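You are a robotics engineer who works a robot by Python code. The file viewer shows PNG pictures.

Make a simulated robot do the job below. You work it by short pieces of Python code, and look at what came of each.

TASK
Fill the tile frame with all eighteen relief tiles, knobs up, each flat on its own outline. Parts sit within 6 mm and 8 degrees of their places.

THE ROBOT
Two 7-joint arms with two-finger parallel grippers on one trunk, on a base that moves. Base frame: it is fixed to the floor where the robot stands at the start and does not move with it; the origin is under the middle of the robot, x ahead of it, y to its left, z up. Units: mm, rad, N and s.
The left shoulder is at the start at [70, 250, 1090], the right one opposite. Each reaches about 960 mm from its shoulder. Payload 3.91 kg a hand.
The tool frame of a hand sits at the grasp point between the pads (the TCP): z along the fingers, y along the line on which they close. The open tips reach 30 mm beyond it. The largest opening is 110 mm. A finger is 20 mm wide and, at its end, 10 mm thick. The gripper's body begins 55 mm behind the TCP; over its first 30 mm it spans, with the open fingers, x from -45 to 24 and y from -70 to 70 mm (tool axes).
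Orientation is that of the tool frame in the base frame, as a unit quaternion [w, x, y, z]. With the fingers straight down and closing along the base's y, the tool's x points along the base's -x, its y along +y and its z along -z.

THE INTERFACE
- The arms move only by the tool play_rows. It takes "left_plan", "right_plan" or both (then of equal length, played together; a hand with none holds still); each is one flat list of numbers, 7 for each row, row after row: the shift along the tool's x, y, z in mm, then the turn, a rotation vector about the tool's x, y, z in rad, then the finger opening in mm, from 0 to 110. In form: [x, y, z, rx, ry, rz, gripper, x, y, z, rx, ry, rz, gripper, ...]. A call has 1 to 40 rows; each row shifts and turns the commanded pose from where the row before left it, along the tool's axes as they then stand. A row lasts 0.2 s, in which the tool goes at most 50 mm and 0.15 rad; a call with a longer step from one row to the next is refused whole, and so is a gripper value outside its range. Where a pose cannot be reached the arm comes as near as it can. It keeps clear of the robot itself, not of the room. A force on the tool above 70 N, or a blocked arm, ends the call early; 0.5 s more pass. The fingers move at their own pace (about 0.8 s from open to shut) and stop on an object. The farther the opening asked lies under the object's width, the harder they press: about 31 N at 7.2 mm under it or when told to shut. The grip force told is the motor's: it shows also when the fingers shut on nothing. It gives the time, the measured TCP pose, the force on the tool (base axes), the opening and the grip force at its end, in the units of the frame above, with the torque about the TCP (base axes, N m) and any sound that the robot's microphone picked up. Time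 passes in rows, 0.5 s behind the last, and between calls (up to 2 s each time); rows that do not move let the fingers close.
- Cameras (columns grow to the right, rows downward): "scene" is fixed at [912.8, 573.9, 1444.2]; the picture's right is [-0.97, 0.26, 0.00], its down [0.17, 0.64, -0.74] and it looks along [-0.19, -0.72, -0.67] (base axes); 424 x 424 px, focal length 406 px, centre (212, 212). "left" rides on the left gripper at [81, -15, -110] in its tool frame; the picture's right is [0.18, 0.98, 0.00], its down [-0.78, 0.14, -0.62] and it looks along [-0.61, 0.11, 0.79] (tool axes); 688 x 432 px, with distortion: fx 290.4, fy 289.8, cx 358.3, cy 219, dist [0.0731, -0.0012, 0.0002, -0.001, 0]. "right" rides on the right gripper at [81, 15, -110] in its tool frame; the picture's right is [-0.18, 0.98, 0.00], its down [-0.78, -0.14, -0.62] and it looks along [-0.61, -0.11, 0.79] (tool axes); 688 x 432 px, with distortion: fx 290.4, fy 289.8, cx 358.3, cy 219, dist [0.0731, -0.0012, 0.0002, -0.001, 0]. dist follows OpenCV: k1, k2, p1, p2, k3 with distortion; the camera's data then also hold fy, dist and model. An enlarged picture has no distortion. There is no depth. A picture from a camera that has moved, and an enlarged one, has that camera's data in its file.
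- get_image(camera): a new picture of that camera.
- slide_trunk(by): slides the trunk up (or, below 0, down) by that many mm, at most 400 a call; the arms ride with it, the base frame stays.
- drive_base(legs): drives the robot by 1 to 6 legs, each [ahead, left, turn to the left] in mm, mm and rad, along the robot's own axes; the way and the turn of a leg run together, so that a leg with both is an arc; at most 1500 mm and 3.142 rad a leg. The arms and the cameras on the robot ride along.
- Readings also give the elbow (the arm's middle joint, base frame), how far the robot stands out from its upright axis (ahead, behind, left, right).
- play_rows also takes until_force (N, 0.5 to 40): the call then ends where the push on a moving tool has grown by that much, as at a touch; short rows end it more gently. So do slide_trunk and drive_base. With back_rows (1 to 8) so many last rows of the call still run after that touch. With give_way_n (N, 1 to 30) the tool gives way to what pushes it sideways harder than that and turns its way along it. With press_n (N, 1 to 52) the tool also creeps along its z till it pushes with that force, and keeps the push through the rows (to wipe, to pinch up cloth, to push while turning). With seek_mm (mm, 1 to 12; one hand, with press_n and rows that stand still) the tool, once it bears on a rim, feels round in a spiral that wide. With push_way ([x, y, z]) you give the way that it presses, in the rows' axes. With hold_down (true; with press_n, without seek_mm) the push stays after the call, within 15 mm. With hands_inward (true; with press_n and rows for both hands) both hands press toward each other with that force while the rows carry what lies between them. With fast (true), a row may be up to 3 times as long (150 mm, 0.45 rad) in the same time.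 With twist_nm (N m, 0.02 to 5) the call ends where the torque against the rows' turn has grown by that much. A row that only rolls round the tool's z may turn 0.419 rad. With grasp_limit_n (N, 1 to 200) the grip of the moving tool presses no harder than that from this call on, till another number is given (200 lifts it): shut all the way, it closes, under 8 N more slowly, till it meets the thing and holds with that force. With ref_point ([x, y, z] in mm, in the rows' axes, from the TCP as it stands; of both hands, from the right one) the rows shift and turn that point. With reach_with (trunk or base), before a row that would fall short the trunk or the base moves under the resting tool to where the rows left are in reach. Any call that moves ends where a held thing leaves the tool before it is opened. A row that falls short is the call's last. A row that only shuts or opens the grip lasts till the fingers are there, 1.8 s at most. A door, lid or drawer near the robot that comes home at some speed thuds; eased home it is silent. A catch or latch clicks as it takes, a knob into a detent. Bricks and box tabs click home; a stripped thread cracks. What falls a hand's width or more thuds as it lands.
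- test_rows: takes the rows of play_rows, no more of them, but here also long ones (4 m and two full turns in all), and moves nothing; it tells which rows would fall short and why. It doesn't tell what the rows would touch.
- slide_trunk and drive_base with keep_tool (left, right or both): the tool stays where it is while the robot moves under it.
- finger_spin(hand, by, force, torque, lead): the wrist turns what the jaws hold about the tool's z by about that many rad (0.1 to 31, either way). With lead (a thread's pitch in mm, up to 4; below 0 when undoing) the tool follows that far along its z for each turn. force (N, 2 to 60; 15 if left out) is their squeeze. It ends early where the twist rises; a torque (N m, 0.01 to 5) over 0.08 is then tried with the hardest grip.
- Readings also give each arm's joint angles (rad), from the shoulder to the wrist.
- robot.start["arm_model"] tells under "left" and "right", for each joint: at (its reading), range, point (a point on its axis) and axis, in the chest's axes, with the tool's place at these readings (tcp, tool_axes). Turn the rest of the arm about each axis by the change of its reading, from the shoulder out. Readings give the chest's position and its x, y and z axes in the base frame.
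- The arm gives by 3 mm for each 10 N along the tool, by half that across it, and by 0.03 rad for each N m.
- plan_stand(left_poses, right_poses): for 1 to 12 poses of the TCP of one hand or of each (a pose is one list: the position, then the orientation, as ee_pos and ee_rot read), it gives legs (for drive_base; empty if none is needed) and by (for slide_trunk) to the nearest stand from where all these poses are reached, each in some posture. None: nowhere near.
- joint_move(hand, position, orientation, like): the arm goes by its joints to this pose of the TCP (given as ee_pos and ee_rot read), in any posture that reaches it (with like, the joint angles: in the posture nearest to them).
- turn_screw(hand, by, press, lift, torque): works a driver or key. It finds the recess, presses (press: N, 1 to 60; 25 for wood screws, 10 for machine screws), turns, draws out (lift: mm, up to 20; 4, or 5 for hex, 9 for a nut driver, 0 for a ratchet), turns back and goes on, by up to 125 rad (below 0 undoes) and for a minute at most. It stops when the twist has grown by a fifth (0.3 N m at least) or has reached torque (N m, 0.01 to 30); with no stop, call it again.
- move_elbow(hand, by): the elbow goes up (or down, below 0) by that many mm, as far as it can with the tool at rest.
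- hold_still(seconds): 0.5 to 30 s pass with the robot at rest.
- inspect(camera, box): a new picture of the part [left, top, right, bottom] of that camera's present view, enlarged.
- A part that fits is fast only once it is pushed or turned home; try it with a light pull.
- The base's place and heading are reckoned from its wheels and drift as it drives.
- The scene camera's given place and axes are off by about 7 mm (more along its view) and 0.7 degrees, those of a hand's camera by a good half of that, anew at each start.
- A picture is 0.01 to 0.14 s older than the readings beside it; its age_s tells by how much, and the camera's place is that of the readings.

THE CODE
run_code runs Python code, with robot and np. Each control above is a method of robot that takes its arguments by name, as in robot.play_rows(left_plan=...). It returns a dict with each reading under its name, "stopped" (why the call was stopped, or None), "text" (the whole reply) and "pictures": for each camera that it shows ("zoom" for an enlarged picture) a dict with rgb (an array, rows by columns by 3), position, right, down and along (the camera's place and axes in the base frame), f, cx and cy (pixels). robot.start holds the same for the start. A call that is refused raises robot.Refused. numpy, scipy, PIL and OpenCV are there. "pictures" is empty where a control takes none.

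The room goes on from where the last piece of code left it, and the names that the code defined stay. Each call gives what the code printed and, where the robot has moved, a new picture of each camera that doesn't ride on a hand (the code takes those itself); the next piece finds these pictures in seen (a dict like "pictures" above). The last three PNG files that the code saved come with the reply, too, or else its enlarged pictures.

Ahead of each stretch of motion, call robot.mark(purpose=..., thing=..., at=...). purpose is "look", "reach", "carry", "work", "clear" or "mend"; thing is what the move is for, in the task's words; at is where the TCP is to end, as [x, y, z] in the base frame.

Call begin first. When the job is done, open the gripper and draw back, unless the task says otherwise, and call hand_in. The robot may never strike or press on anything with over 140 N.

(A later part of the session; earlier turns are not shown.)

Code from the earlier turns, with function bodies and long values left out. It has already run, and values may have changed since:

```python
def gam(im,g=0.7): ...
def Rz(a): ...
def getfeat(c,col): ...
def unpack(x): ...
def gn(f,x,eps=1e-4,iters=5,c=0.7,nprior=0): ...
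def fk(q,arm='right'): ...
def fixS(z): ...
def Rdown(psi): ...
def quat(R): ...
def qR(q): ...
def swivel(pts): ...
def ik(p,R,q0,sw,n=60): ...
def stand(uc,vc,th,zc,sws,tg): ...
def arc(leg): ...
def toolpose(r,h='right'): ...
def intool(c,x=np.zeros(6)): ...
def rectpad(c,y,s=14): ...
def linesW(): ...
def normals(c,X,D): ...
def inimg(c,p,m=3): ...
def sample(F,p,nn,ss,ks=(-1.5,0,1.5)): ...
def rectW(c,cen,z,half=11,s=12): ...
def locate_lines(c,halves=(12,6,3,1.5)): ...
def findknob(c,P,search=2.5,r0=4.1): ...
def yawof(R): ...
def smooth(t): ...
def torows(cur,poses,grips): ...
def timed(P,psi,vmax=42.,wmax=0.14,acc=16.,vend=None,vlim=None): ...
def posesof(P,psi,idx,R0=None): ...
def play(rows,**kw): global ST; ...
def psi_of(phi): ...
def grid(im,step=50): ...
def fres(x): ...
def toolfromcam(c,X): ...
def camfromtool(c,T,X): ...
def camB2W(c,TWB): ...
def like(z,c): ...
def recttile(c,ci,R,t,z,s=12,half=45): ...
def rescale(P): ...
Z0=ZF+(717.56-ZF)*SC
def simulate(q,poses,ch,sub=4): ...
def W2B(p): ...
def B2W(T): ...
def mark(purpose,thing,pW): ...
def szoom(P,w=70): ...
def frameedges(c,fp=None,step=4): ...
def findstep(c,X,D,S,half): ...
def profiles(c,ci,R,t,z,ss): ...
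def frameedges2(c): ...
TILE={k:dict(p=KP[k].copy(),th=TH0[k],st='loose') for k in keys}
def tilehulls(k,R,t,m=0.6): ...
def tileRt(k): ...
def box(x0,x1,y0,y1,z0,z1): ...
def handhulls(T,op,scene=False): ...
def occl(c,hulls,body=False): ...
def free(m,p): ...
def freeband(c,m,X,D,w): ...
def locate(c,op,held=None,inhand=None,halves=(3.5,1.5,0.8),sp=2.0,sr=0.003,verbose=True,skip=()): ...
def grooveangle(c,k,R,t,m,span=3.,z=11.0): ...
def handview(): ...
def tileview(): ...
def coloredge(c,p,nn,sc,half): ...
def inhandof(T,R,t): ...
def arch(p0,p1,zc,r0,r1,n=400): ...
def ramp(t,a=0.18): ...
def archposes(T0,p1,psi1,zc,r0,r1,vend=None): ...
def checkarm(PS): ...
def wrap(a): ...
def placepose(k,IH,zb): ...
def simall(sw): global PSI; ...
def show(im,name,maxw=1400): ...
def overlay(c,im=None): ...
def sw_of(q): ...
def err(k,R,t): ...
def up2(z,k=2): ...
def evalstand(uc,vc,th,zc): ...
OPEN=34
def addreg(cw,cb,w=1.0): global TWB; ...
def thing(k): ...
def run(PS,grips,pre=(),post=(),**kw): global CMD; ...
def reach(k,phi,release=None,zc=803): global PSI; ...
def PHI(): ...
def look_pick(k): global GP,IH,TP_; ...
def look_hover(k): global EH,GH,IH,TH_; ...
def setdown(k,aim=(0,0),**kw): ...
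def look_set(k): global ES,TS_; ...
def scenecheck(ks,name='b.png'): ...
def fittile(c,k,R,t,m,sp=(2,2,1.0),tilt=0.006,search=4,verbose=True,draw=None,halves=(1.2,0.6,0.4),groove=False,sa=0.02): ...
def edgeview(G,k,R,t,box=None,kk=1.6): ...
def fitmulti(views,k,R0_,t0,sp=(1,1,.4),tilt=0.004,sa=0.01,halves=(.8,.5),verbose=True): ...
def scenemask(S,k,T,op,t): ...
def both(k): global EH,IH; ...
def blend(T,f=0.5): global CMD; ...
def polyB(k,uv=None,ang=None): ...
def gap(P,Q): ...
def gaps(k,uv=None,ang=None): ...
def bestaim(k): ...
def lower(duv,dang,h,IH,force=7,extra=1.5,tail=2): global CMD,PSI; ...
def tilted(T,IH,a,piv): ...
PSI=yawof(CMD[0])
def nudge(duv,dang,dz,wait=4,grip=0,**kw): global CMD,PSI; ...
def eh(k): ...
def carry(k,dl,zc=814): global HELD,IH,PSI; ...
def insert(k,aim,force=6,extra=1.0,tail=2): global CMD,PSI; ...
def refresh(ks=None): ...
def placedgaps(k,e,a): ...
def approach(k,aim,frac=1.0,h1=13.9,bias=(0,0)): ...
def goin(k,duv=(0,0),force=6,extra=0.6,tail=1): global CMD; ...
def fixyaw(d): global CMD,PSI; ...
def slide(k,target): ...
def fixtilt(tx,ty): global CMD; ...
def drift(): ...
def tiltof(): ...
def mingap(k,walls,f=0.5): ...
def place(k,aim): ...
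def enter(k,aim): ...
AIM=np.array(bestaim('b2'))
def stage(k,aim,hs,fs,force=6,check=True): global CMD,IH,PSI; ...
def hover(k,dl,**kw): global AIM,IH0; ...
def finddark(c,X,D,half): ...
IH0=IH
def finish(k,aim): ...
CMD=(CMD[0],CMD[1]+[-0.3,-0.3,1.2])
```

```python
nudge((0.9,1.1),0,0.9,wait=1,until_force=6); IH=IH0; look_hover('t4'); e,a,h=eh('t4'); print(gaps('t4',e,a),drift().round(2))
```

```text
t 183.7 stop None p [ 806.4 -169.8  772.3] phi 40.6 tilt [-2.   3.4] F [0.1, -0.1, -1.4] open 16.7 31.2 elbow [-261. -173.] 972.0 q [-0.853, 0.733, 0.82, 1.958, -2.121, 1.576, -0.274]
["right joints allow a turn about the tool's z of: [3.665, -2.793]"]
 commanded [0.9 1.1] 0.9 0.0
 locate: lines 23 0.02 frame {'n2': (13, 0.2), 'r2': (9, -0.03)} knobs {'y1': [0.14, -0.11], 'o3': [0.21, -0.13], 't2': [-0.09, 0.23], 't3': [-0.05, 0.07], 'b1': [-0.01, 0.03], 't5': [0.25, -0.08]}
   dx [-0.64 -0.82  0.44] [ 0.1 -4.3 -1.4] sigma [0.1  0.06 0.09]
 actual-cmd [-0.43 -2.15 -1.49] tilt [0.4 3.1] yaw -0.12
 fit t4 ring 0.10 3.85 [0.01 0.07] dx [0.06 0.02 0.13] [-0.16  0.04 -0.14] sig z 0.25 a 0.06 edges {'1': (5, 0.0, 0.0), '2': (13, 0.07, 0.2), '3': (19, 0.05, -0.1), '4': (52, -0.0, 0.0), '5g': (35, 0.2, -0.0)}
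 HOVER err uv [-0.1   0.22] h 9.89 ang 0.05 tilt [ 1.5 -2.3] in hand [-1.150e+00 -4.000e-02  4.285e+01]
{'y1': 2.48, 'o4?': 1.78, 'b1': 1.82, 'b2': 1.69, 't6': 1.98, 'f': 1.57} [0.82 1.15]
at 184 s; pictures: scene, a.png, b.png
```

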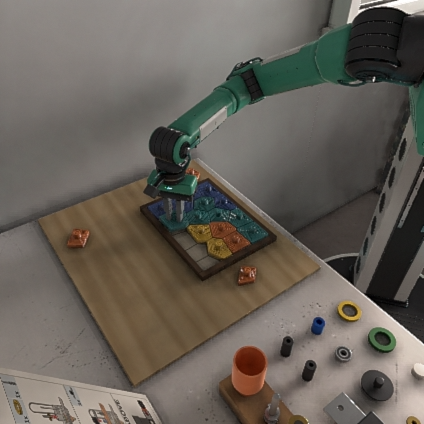

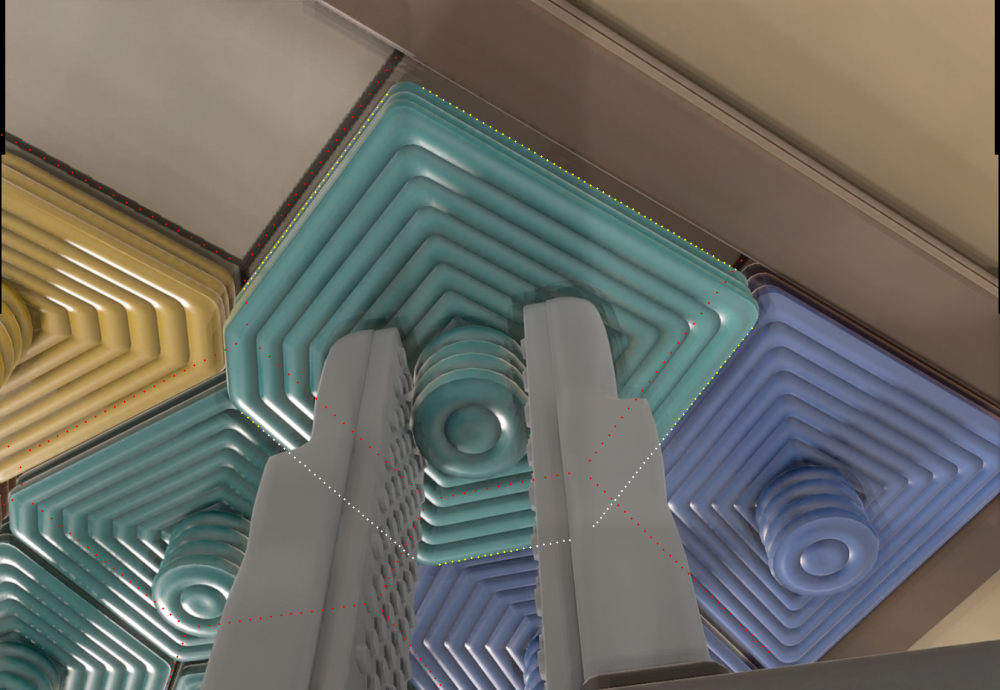

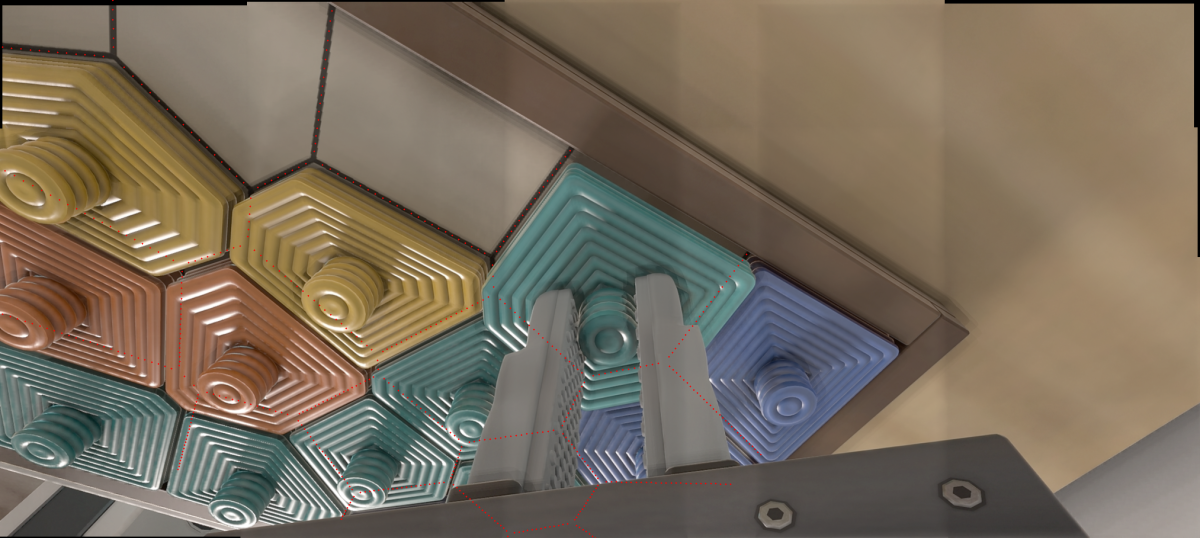

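```python
ESET=np.array([-0.15,-1.3]); print(finish('t4',(-0.3,0.0)))
```

```text
t 184.9 stop None p [ 807.3 -169.9  762.7] phi 40.9 tilt [-3.8  2.4] F [-0.2, 0.4, -1.0] open 16.7 30.9 elbow [-261. -172.] 971.7 q [-0.848, 0.728, 0.799, 1.944, -2.133, 1.555, -0.279]
["right joints allow a turn about the tool's z of: [3.665, -2.793]"]
 steered [-0.59 -0.71] 0.0
 locate: lines 24 0.02 frame {'n2': (11, 0.15), 'r2': (6, -0.11)} knobs {'y1': [0.16, -0.06], 'o3': [0.21, -0.05], 'b1': [-0.11, 0.02]}
   dx [-0.85  0.03  0.65] [-0.6 -3.5 -1.1] sigma [0.11 0.06 0.09]
 rigid err uv [-0.61 -0.  ] h 0.12 ang 0.22 tilt [ 0.4 -3.9]
 fit t4 ring 0.11 3.85 [-0.17  0.13] dx [ 0.22 -0.08  0.  ] [-0.05 -0.06  0.2 ] sig z 0.03 a 0.06 edges {'1': (5, -0.2, -1.1), '2': (13, 0.12, 0.3), '3': (19, 0.07, 0.2), '4': (52, 0.06, -0.0), '5g': (35, -0.18, -1.0)}
 SET err uv [-0.49 -0.19] h 0.00 ang 0.41 tilt [-1.   0.9]
 gaps {'y1': 2.63, 'o4?': 2.07, 'b1': 1.33, 'b2': 1.03, 't6': 1.59, 'f': 1.78} E [-0.48 -1.59 -0.14]
set
at 185 s; pictures: scene, a.png
```

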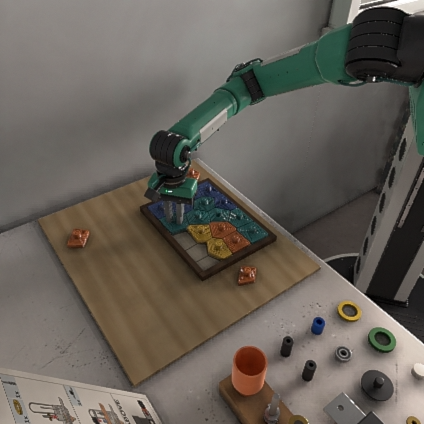

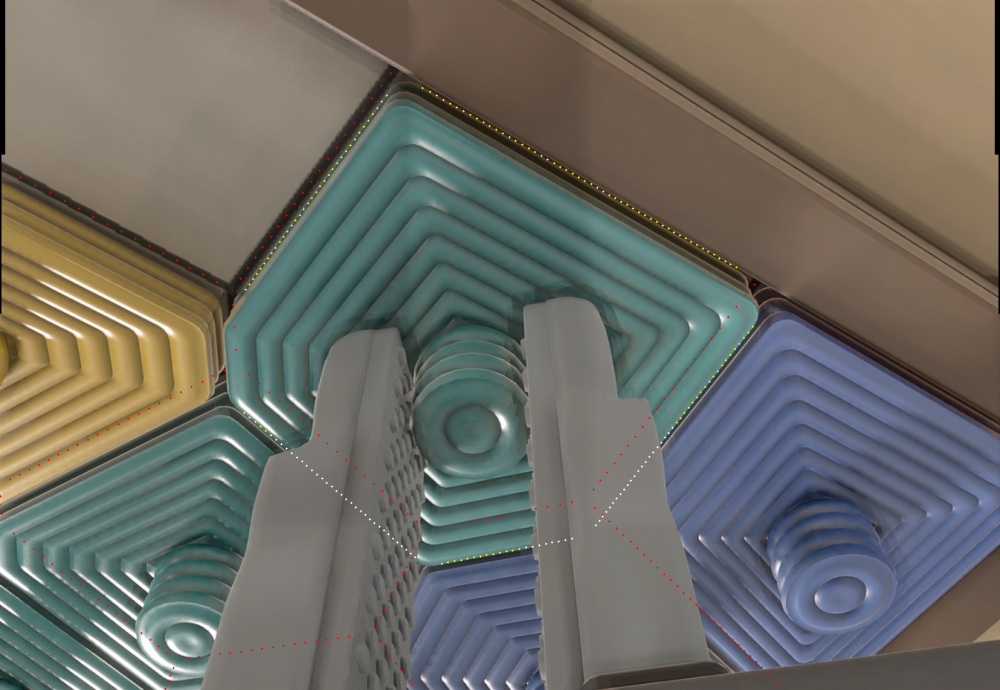

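```python
GZ=43.8
reach('o4',40,release='t4'); V,C=look_pick('o4'); refresh()
```

```text
t 185.5 stop None p [ 806.7 -170.7  761.6] phi 40.9 tilt [1.7 1. ] F [0.1, -0.2, 0.9] open 33.4 0.1 elbow [-262. -173.] 969.3 q [-0.85, 0.726, 0.799, 1.944, -2.136, 1.552, -0.279]
['left_mean force: [0.12, -0.16, -0.04]', 'right_mean force: [-0.13, -0.03, -0.1]', "right joints allow a turn about the tool's z of: [3.665, -2.793]"]
 sim: min elbow v -180 z 977 end [ -66. -129.] 1025 q end [-0.24  1.17  0.29  0.99 -1.92  1.39 -0.67] margin [0.3  1.14 1.71 0.56 0.74 0.4  2.33]
t 188.5 stop None p [1049.6 -183.7  755.1] phi 40.9 tilt [1.7 1. ] F [0.2, 0.6, 0.4] open 33.4 0.1 elbow [ -58. -128.] 1024.1 q [-0.284, 1.171, 0.325, 1.016, -1.908, 1.381, -0.667]
["right joints allow a turn about the tool's z of: [4.014, -2.269]"]
 locate: lines 0 0.00 frame {} knobs {'o4': [0.01, -0.01]}
   dx [-0.76  0.75 -0.03] [ 0.6  0.6 -0.5] sigma [0.38 0.41 0.86]
 actual-cmd [-1.04 -2.87  0.98] fk-cmd [-0.19 -3.71  1.01] tilt [ 0.9 -0. ] yaw 0.18
 fit o4 ring 0.12 3.98 [-0.19  0.05] dx [ 0.28 -0.05  0.04] [-0.06 -0.01  0.43] sig z 0.35 a 0.07 edges {'0': (21, -0.22, -0.0), '1': (29, 0.07, 0.1), '2g': (30, 0.13, -0.0), '3': (32, 0.07, -0.2)}
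 in hand [ 3.09 -0.26 44.74]
 knobs moved {'o2': [0.03, 0.08], 'y1': [0.01, 0.07], 'o3': [-0.02, -0.03], 't1': [-0.01, 0.0], 't2': [-0.01, 0.01], 't3': [-0.01, 0.01], 'b1': [0.11, -0.09], 't4': [-0.39, 0.38], 't5': [-0.03, 0.06], 'b2': [0.0, -0.19], 'b3': [0.09, -0.17], 'b4': [0.01, 0.01], 'b5': [0.01, 0.01], 'y2': [-0.22, -0.11], 't6': [-0.06, 0.24]}
at 189 s; pictures: scene, a.png
```

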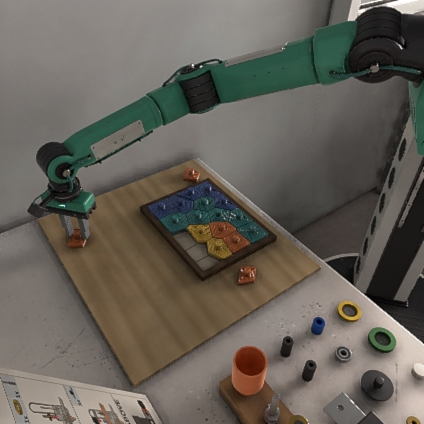

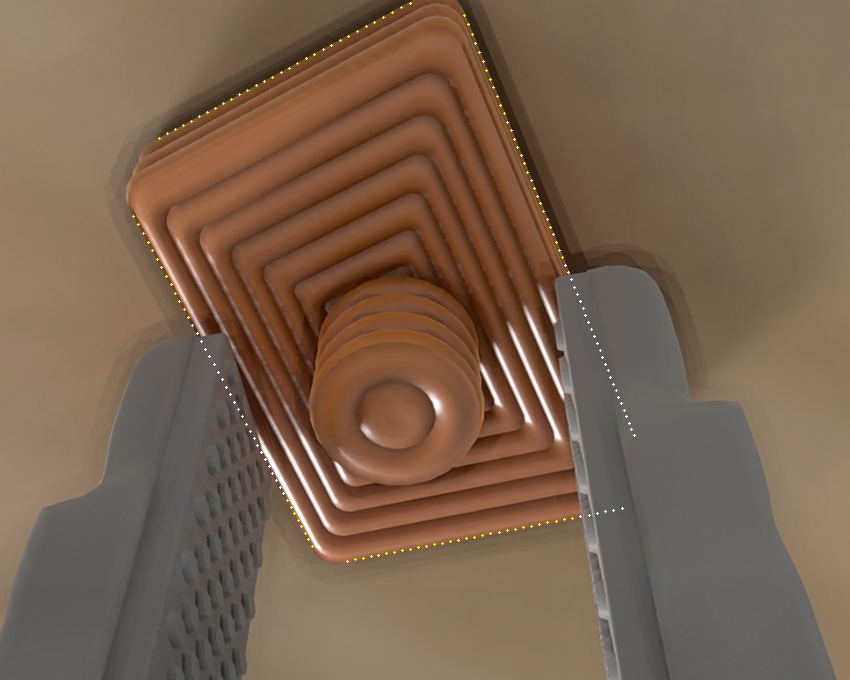

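```python
ESET=np.array([-0.3,-1.4]); hover('o4',37)
```

```text
turn 36.9 rows 11
 sim: min elbow v -189 z 1006 end [-224. -187.] 1006 q end [-0.86  0.88  0.7   2.01 -2.08  1.52 -0.71] margin [0.28 1.28 1.78 0.49 0.78 0.44 2.27]
t 191.9 stop None p [ 791.8 -113.1  782.2] phi 77.6 tilt [-2.8 -0.2] F [-0.9, 0.7, -0.4] open 16.5 31.1 elbow [-216. -183.] 998.0 q [-0.866, 0.869, 0.714, 2.028, -2.079, 1.531, -0.707]
['left_mean force: [-0.06, -0.13, -0.19]', 'right_mean force: [-0.02, 0.08, -0.61]', "right joints allow a turn about the tool's z of: [4.014, -2.269]"]
 locate: lines 21 0.03 frame {'n2': (30, 0.11)} knobs {'o2': [0.14, 0.02], 'y1': [0.02, -0.04], 'o3': [0.08, -0.07], 't2': [-0.02, 0.21], 't3': [0.1, 0.07], 'y2': [-0.2, -0.21]}
   dx [-0.44  0.39  0.18] [ 2.  -3.7  1.1] sigma [0.12 0.1  0.22]
 actual-cmd [-2.24 -0.62  1.87] tilt [-0.5  1.1] yaw 0.05
 fit o4 ring 0.12 3.91 [-0.01  0.  ] dx [-0.06  0.37  0.21] [-0.07 -0.08  0.43] sig z 0.29 a 0.08 edges {'0': (15, -0.05, 0.1), '1': (14, 0.15, 0.2), '2g': (45, -0.04, -0.1), '3': (32, 0.11, 0.2)}
 HOVER err uv [-2.25  0.63] h 18.59 ang 0.48 tilt [-1.   1.3] in hand [ 3.460e+00 -2.000e-02  4.453e+01]
 multi dx [0.   0.21 0.42] [ 0.03 -0.04  0.11] sig [0.11 0.19 0.26] bias [-0.15  0.08 -0.07  0.05  0.21  0.12 -0.13  0.03] [4, 4]
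 BOTH err uv [-2.17  0.82] h 19.01 ang 0.59 tilt [-1.8  0.8] [3.670e+00 2.000e-02 4.411e+01]
 aim [-0.45  0.15] {'o1?': 1.82, 'y1': 2.4, 't4': 1.69, 'f': 1.95}
 drift [ 1.08 -0.98] now {'y1': 0.37, 't4': 2.19, 'f': 3.35}
at 192 s; pictures: scene, a.png, b.png, c.png
```

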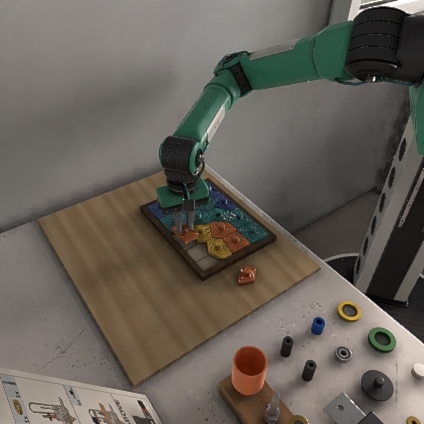

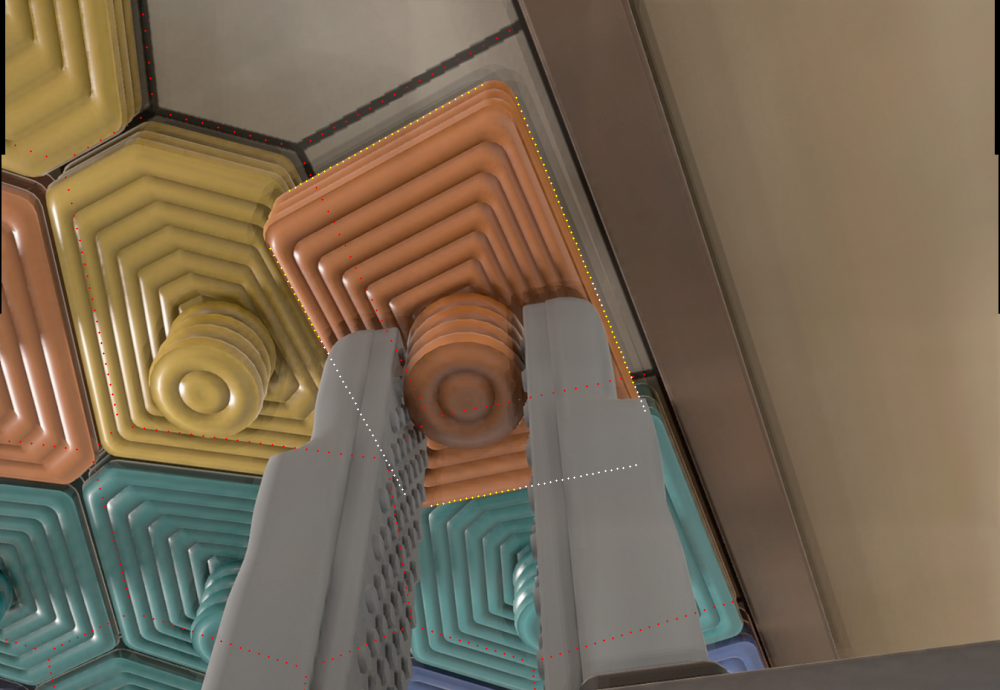

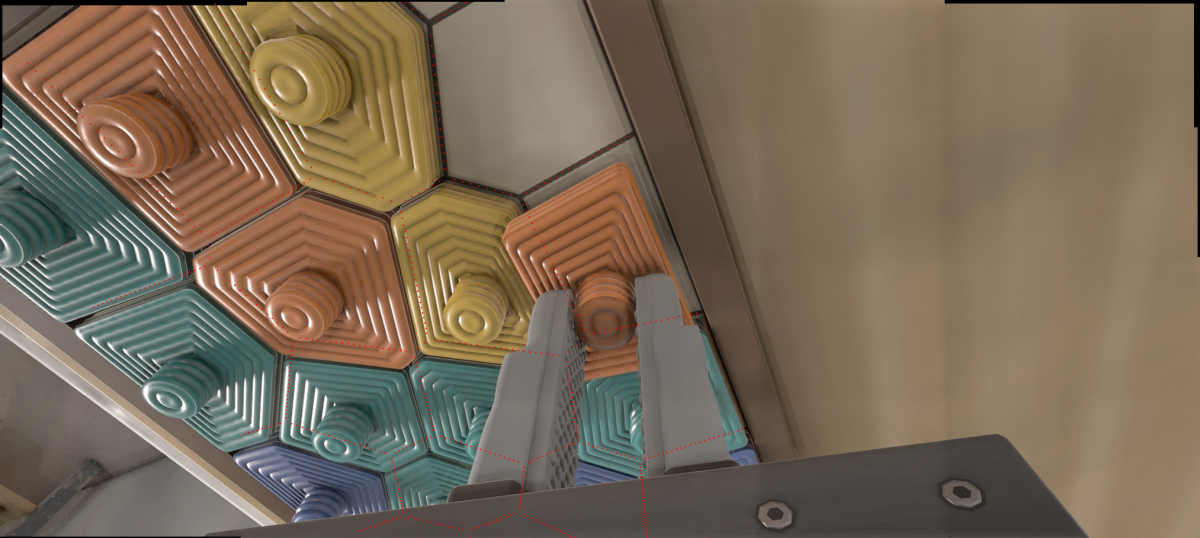

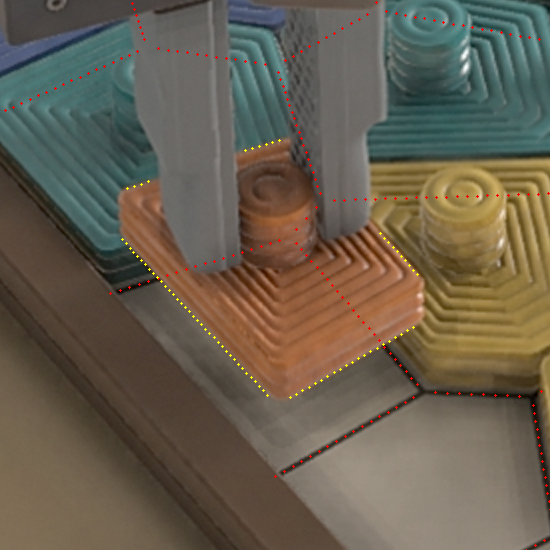

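```python
ESET=np.array([-0.5,-0.8]); print(place('o4',AIM))
```

```text
t 192.7 stop None p [ 793.8 -112.4  777.2] phi 77.0 tilt [1.1 4.3] F [0.1, -0.3, -0.6] open 16.5 31.3 elbow [-217. -184.] 996.7 q [-0.862, 0.862, 0.703, 2.021, -2.089, 1.515, -0.703]
["right joints allow a turn about the tool's z of: [4.014, -2.443]"]
 steered [ 0.63 -0.13] -0.47
 locate: lines 21 0.03 frame {'n2': (27, 0.14)} knobs {'o2': [0.22, 0.04], 'y1': [0.06, -0.02], 'o3': [0.1, -0.08], 't2': [0.0, 0.22], 't3': [0.09, 0.02], 'y2': [-0.16, -0.19]}
   dx [-0.45 -0.09 -0.04] [ 2.5 -5.4 -0.8] sigma [0.13 0.1  0.22]
 actual-cmd [-1.97 -1.4   1.99] tilt [7.  5.3] yaw 0.01
 fit o4 ring 0.12 3.89 [-0.04 -0.  ] dx [0.09 0.05 0.06] [-0.1  -0.01 -0.04] sig z 0.29 a 0.08 edges {'0': (15, -0.07, 0.1), '1': (14, 0.08, 0.1), '2g': (45, -0.11, 0.0), '3': (32, 0.05, -0.1)}
 HOVER err uv [-1.09 -0.06] h 14.09 ang 0.04 tilt [-9.5 -1.5] in hand [ 3.71  0.11 44.05]
 in-hand change 0.12
 gaps {'o1?': 1.98, 'y1': 1.75, 't4': 1.39, 'f': 2.57} drift [1.11 0.03]
t 193.9 stop None p [ 793.  -114.1  771.4] phi 77.0 tilt [4.  4.5] F [0.7, 1.1, -0.8] open 16.5 31.3 elbow [-219. -181.] 994.6 q [-0.859, 0.86, 0.689, 2.012, -2.098, 1.503, -0.705]
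["right joints allow a turn about the tool's z of: [4.189, -2.443]"]
 steered [-0.47  0.18] 0.0
 locate: lines 4 0.06 frame {'n2': (22, 0.16)} knobs {'o2': [0.21, 0.03], 'y1': [0.06, -0.02], 'o3': [0.1, -0.07], 't2': [-0.02, 0.18], 't3': [0.11, 0.03], 'y2': [-0.16, -0.19]}
   dx [-0.35  0.16  0.34] [ 2.6 -4.6  0.7] sigma [0.15 0.11 0.24]
 actual-cmd [-1.45 -0.98  0.88] tilt [6.9 5.1] yaw 0.03
 fit o4 ring 0.12 3.93 [-0.04 -0.  ] dx [0.11 0.06 0.06] [-0.06 -0.06 -0.01] sig z 0.29 a 0.08 edges {'0': (15, -0.07, 0.5), '1': (15, 0.07, 0.2), '2g': (45, -0.09, 0.0), '3': (32, 0.04, -0.0)}
 HOVER err uv [-0.92  0.33] h 8.69 ang 0.09 tilt [-10.2  -2.1] in hand [ 3.72  0.13 44.05]
 in-hand change 0.14
 gaps {'o1?': 1.58, 'y1': 1.88, 't4': 1.83, 'f': 2.37} drift [ 0.67 -0.12]
t 195.0 stop None p [ 792.1 -114.   763.2] phi 77.2 tilt [3.9 4.5] F [0.3, 1.2, 1.7] open 16.5 30.5 elbow [-216. -183.] 997.4 q [-0.853, 0.859, 0.667, 2.0, -2.108, 1.484, -0.707]
["right joints allow a turn about the tool's z of: [4.189, -2.443]"]
 steered [-0. -0.] 0.0
 locate: lines 4 0.05 frame {'n2': (17, 0.2)} knobs {'o2': [0.23, 0.04], 'y1': [0.04, -0.03], 'o3': [0.09, -0.07], 't2': [-0.02, 0.17], 't3': [0.1, 0.02], 'y2': [-0.18, -0.2]}
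   dx [0.48 0.37 0.09] [ 2.7 -5.   0.5] sigma [0.15 0.11 0.23]
 rigid err uv [-1.5   0.34] h -0.29 ang 0.11 tilt [-9.1 -2.6]
 fit o4 ring 0.12 3.92 [0.03 0.05] dx [-0.21 -0.03  0.  ] [-0.01 -0.01 -0.04] sig z 0.03 a 0.07 edges {'0': (15, 0.09, 0.1), '1': (15, 0.01, 0.4), '2g': (45, 0.12, 0.0), '3': (32, -0.02, -0.0)}
 SET err uv [-1.65  0.51] h 0.00 ang 0.08 tilt [-0.1  0.2]
 gaps {'o1?': 1.35, 'y1': 1.15, 't4': 1.89, 'f': 3.11} E [-1.89 -1.09  1.75]
set
at 195 s; pictures: scene, b.png, a.png
```

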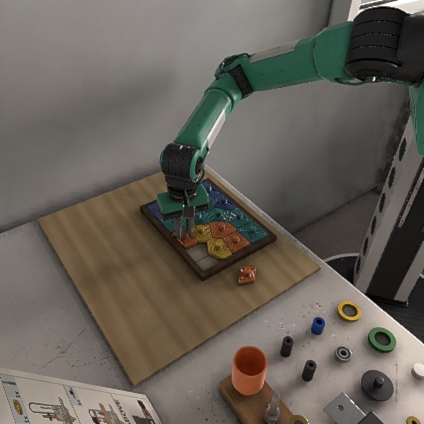

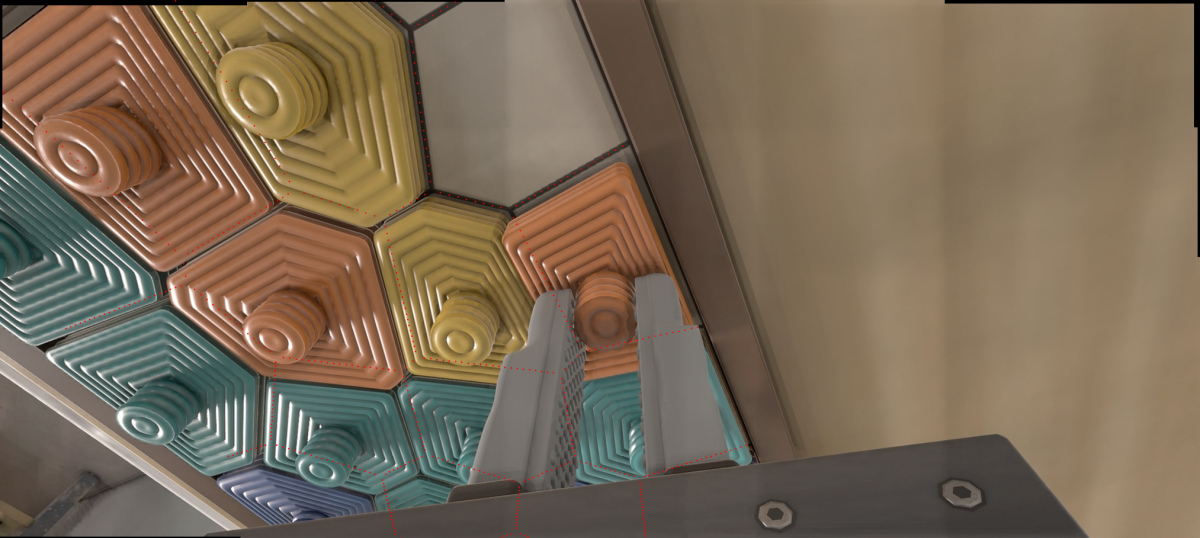

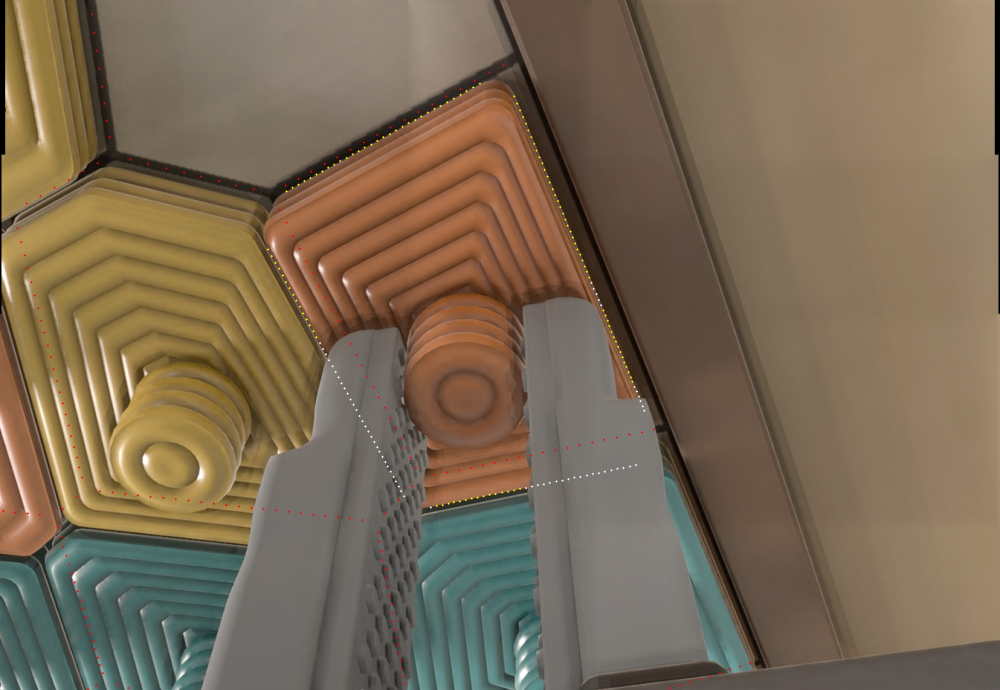

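```python
slide('o4',(-0.8,-0.6))
```

```text
t 195.7 stop None p [ 792.9 -115.6  762.7] phi 77.0 tilt [-0.2  2.8] F [-0.4, 0.8, 2.8] open 16.5 31.0 elbow [-216. -183.] 997.4 q [-0.853, 0.859, 0.668, 1.995, -2.103, 1.485, -0.71]
["right joints allow a turn about the tool's z of: [4.189, -2.443]"]
 commanded [ 0.85 -1.12] 0 0.0
 locate: lines 3 0.09 frame {'n2': (16, 0.2)} knobs {'o2': [0.2, 0.06], 'y1': [0.06, -0.05], 'o3': [0.1, -0.08], 't2': [0.0, 0.13], 't3': [0.07, 0.01], 'y2': [-0.17, -0.15]}
   dx [-0.43  0.91 -0.12] [ 2.8 -4.5 -0.2] sigma [0.15 0.11 0.22]
 rigid err uv [-1.25 -1.25] h -0.17 ang -0.00 tilt [-6.3 -3.6]
 fit o4 ring 0.12 3.92 [-0.1 -0. ] dx [ 0.   -0.02 -0.  ] [-0.01 -0.04 -0.06] sig z 0.03 a 0.07 edges {'0': (15, -0.11, 1.7), '1': (14, 0.03, 0.2), '2g': (44, -0.05, -0.0), '3': (32, -0.0, 0.0)}
 SET err uv [-1.22 -1.2 ] h -0.00 ang -0.06 tilt [-0.7  0.1]
 gaps {'o1?': 3.09, 'y1': 1.7, 't4': 0.22, 'f': 2.71} E [-2.18 -1.8   1.86]
at 196 s; pictures: scene, a.png
```

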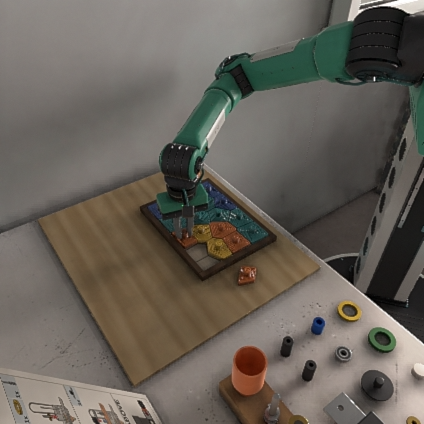

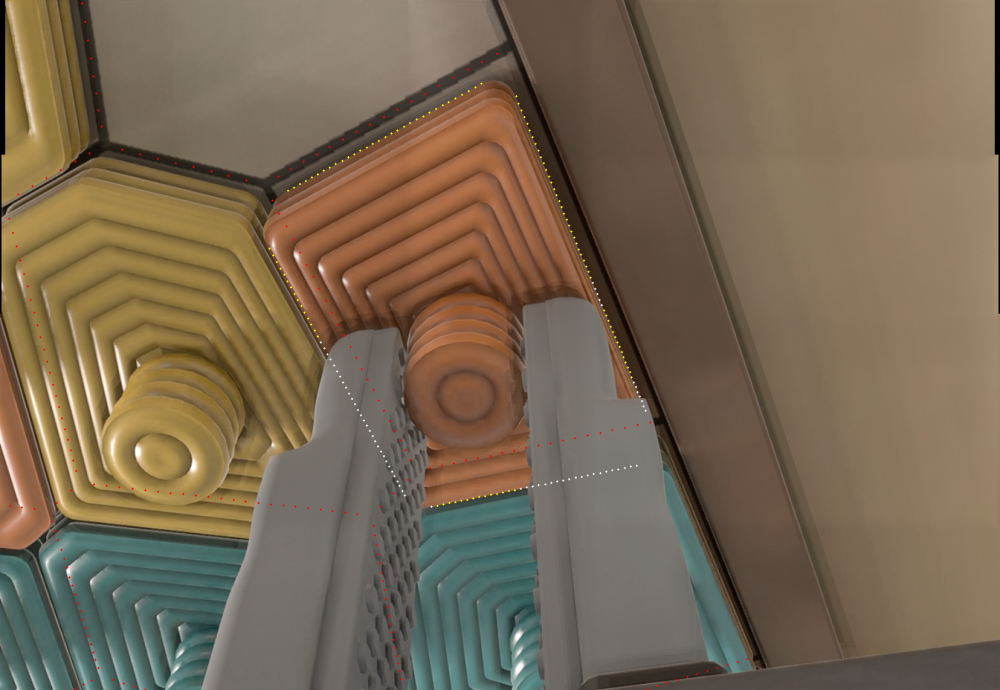

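```python
GZ=44.6
for phi in (45,55,70):
    tgt=np.r_[TILE['o1']['p'][:2],Z0+GZ]; PS,_=archposes(CMD,tgt,psi_of(phi),803,20,22); print(phi,len(PS),round(PHI(),1),round(np.degrees(PSI-psi_of(PHI())),1)); checkarm(PS); print(robot.test_rows(right_plan=torows(CMD,PS,[OPEN]*len(PS)))['text'][:200])
S=up2(szoom(TILE['o1']['p'],90)); show(gam(S['rgb']),'a.png'); print(findknob(S,TILE['o1']['p'],r0=3.9),TILE['o1']['p'])
```

```text
45 11 76.4 0.0
 sim: min elbow v -192 z 1002 end [-446. -156.] 1009 q end [-1.12  0.35  1.1   1.91 -2.07  1.44 -0.86] margin [0.   0.75 1.42 0.44 0.77 0.45 2.15]
every row is in reach
55 11 76.4 0.0
 sim: min elbow v -193 z 1002 end [-446. -156.] 1009 q end [-1.12  0.35  1.1   1.91 -2.07  1.44 -1.03] margin [0.   0.75 1.42 0.44 0.77 0.45 1.97]
every row is in reach
70 11 76.4 0.0
 sim: min elbow v -195 z 1002 end [-446. -156.] 1009 q end [-1.12  0.35  1.1   1.91 -2.07  1.44 -1.29] margin [0.   0.75 1.42 0.44 0.77 0.46 1.71]
every row is in reach
(None, 0, 0) [ 708.26953673 -385.45046399  743.81411438]
at 196 s; pictures: scene, a.png
```

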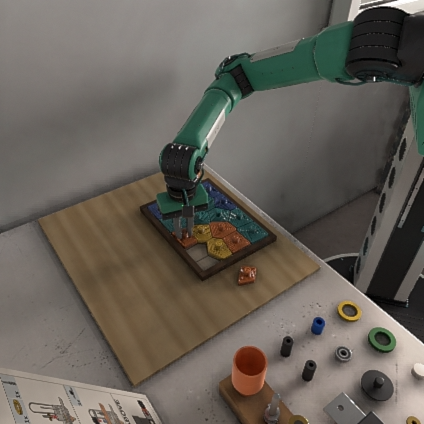

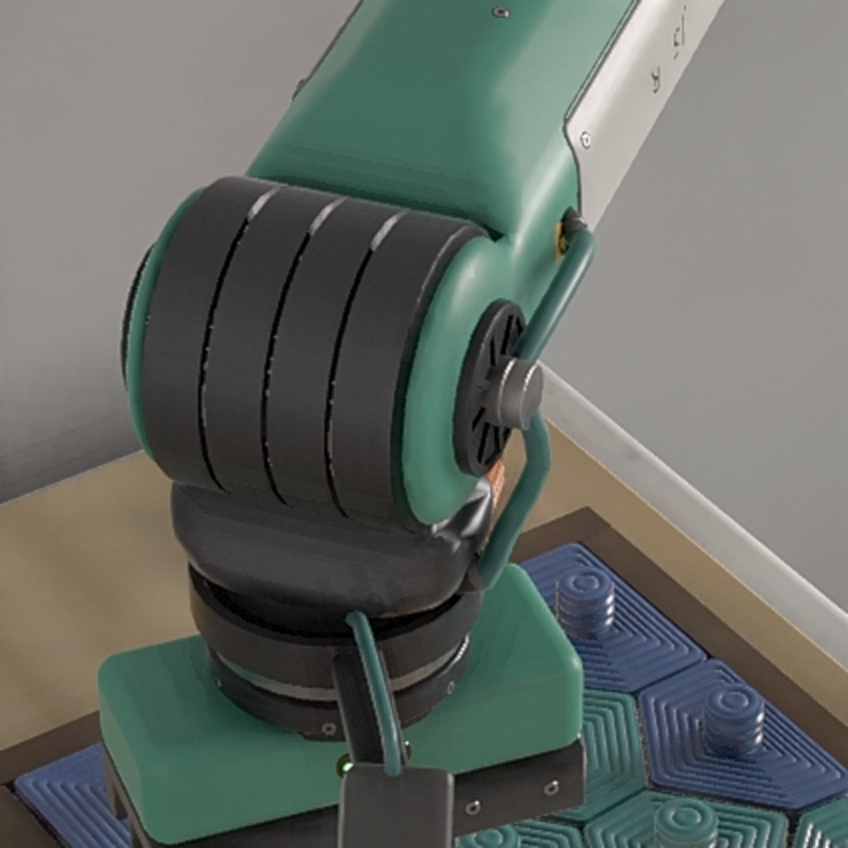

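```python
reach('o1',60,release='o4'); V,C=look_pick('o1'); refresh()
```

```text
t 197.1 stop None p [ 793.1 -116.7  762.1] phi 77.0 tilt [-0.2  2.8] F [-0.1, 0.0, -0.3] open 34.7 0.1 elbow [-217. -183.] 993.5 q [-0.857, 0.857, 0.67, 1.998, -2.107, 1.484, -0.712]
['left_mean force: [0.09, -0.22, -0.5]', 'right_mean force: [0.12, 0.58, 0.28]', "right joints allow a turn about the tool's z of: [4.189, -2.443]"]
 sim: min elbow v -194 z 1001 end [-446. -156.] 1009 q end [-1.12  0.35  1.1   1.91 -2.07  1.44 -1.12] margin [0.   0.75 1.42 0.44 0.77 0.45 1.89]
t 200.4 stop None p [ 717.7 -379.4  755.1] phi 60.5 tilt [ 1.3 -1.5] F [-0.3, 0.6, 0.1] open 34.7 0.0 elbow [-434. -108.] 934.8 q [-0.923, 0.253, 1.211, 1.908, -2.213, 1.632, -1.251]
["right joints allow a turn about the tool's z of: [4.712, -1.745]"]
 locate: lines 0 0.00 frame {'n2': (9, 0.15)} knobs {'o1': [0.07, 0.02]}
   dx [-0.53  0.19 -0.62] [-0.5 -0.6 -2.2] sigma [0.24 0.46 0.78]
 actual-cmd [-2.51 -3.85 -1.08] fk-cmd [-1.89 -4.05 -0.47] tilt [ 0.  -2.6] yaw -0.25
 fit o1 ring 0.12 3.86 [0.06 0.1 ] dx [-0.19 -0.36 -0.57] [-0.03  0.01  0.42] sig z 0.31 a 0.08 edges {'0': (22, 0.09, 0.1), '1': (13, -0.05, -0.2), '2': (8, -0.08, -0.3), '3': (37, -0.08, 0.0), '4': (21, -0.14, -0.1)}
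 in hand [ 3.94  1.67 44.08]
 knobs moved {'o2': [-0.02, 0.15], 'y1': [0.02, 0.01], 'o3': [-0.05, -0.06], 't1': [-0.03, 0.03], 't2': [-0.03, 0.04], 'o4': [-0.77, -0.29], 't3': [-0.06, 0.07], 'b1': [0.09, -0.13], 't4': [-0.02, -0.08], 't5': [-0.01, 0.05], 'b2': [-0.06, -0.16], 'b3': [0.04, -0.21], 'b4': [-0.17, 0.46], 'b5': [-0.01, 0.06], 'y2': [-0.25, -0.11], 't6': [-0.08, 0.14]}
at 200 s; pictures: scene, a.png
```

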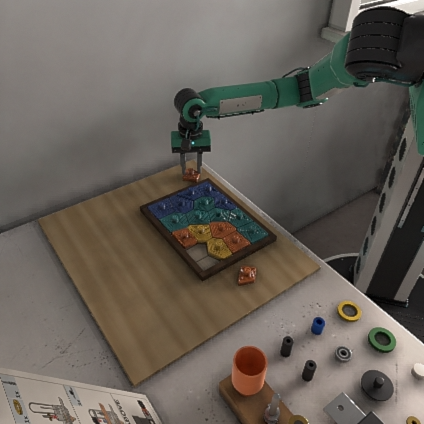

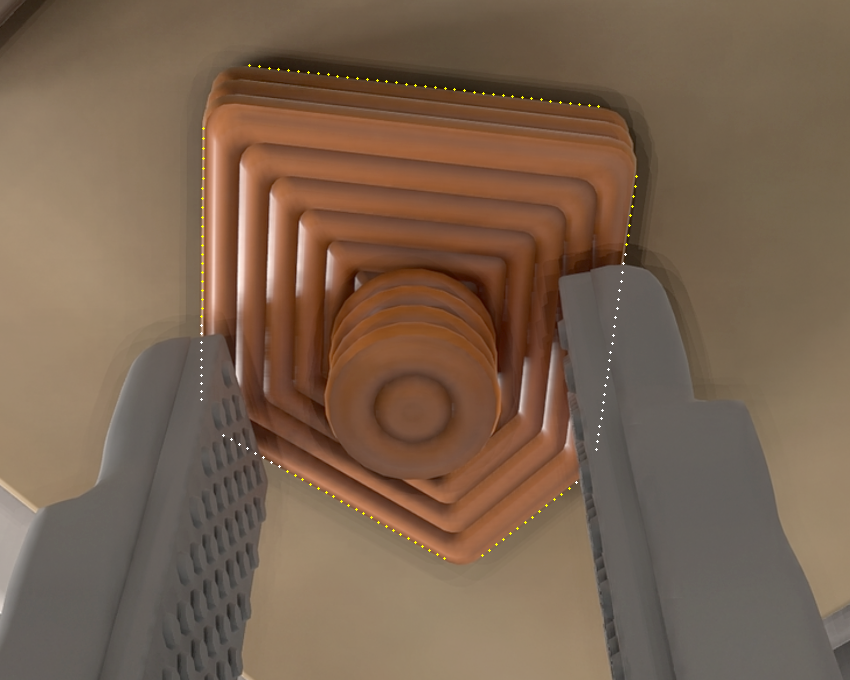

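```python
CMD=(CMD[0],CMD[1]+[-1.2,-1.4,0]); ESET=np.array([0.0,-0.1]); hover('o1',-42)
```

```text
turn -43.0 rows 12
 sim: min elbow v -122 z 851 end [-247.  -60.] 851 q end [-0.38  0.5   0.65  2.08 -2.46  1.96  0.13] margin [0.21 0.66 1.31 0.36 0.4  0.   1.76]
t 204.2 stop None p [768.7 -66.8 778.4] phi 17.4 tilt [1.9 0.6] F [0.2, 0.9, 0.0] open 16.3 30.9 elbow [-210. -151.] 948.3 q [-0.661, 0.798, 0.578, 2.089, -2.194, 1.662, 0.408]
['left_mean force: [0.28, -0.19, 0.19]', 'right_mean force: [0.05, -0.42, -0.71]', "right joints allow a turn about the tool's z of: [2.967, -3.665]"]
 locate: lines 2 0.02 frame {'r2': (17, -0.05), 'l1': (12, -0.26)} knobs {'o4': [-0.07, 0.04], 'b1': [0.06, 0.14], 't4': [-0.07, -0.25], 'o5': [-0.01, 0.07]}
   dx [0.29 0.96 0.31] [ 0.3 -1.9 -0.1] sigma [0.09 0.08 0.1 ]
 actual-cmd [ 0.38 -1.03 -0.58] tilt [2.5 1.2] yaw -0.24
 fit o1 ring 0.12 3.89 [-0.2   0.02] dx [-0.46 -0.42 -0.06] [ 0.02 -0.2   0.07] sig z 0.27 a 0.09 edges {'0': (11, -0.18, 0.2), '2': (21, -0.02, 0.4), '3': (37, 0.03, -0.0), '4': (26, -0.05, 0.5)}
 HOVER err uv [-0.46 -1.33] h 15.88 ang -0.17 tilt [-7.4 -3.2] in hand [ 3.33  0.05 44.14]
 multi dx [ 0.02  0.02 -0.11] [ 0.09 -0.17 -0.01] sig [0.12 0.11 0.2 ] bias [-0.11 -0.01  0.   -0.05 -0.16 -0.    0.05  0.1 ] [4, 4]
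 BOTH err uv [-0.43 -1.32] h 15.76 ang -0.18 tilt [-10.4  -4.8] [ 3.35  0.05 44.25]
 aim [-0.3  -0.15] {'y1': 1.89, 'o4': 2.91, 'y2': 2.07, 'o5?': 2.15, 'f': 1.8}
 drift [-0.02  0.7 ] now {'y1': 0.93, 'o4': 1.72, 'y2': 2.54, 'f': 1.86}
at 204 s; pictures: scene, a.png, b.png, c.png
```

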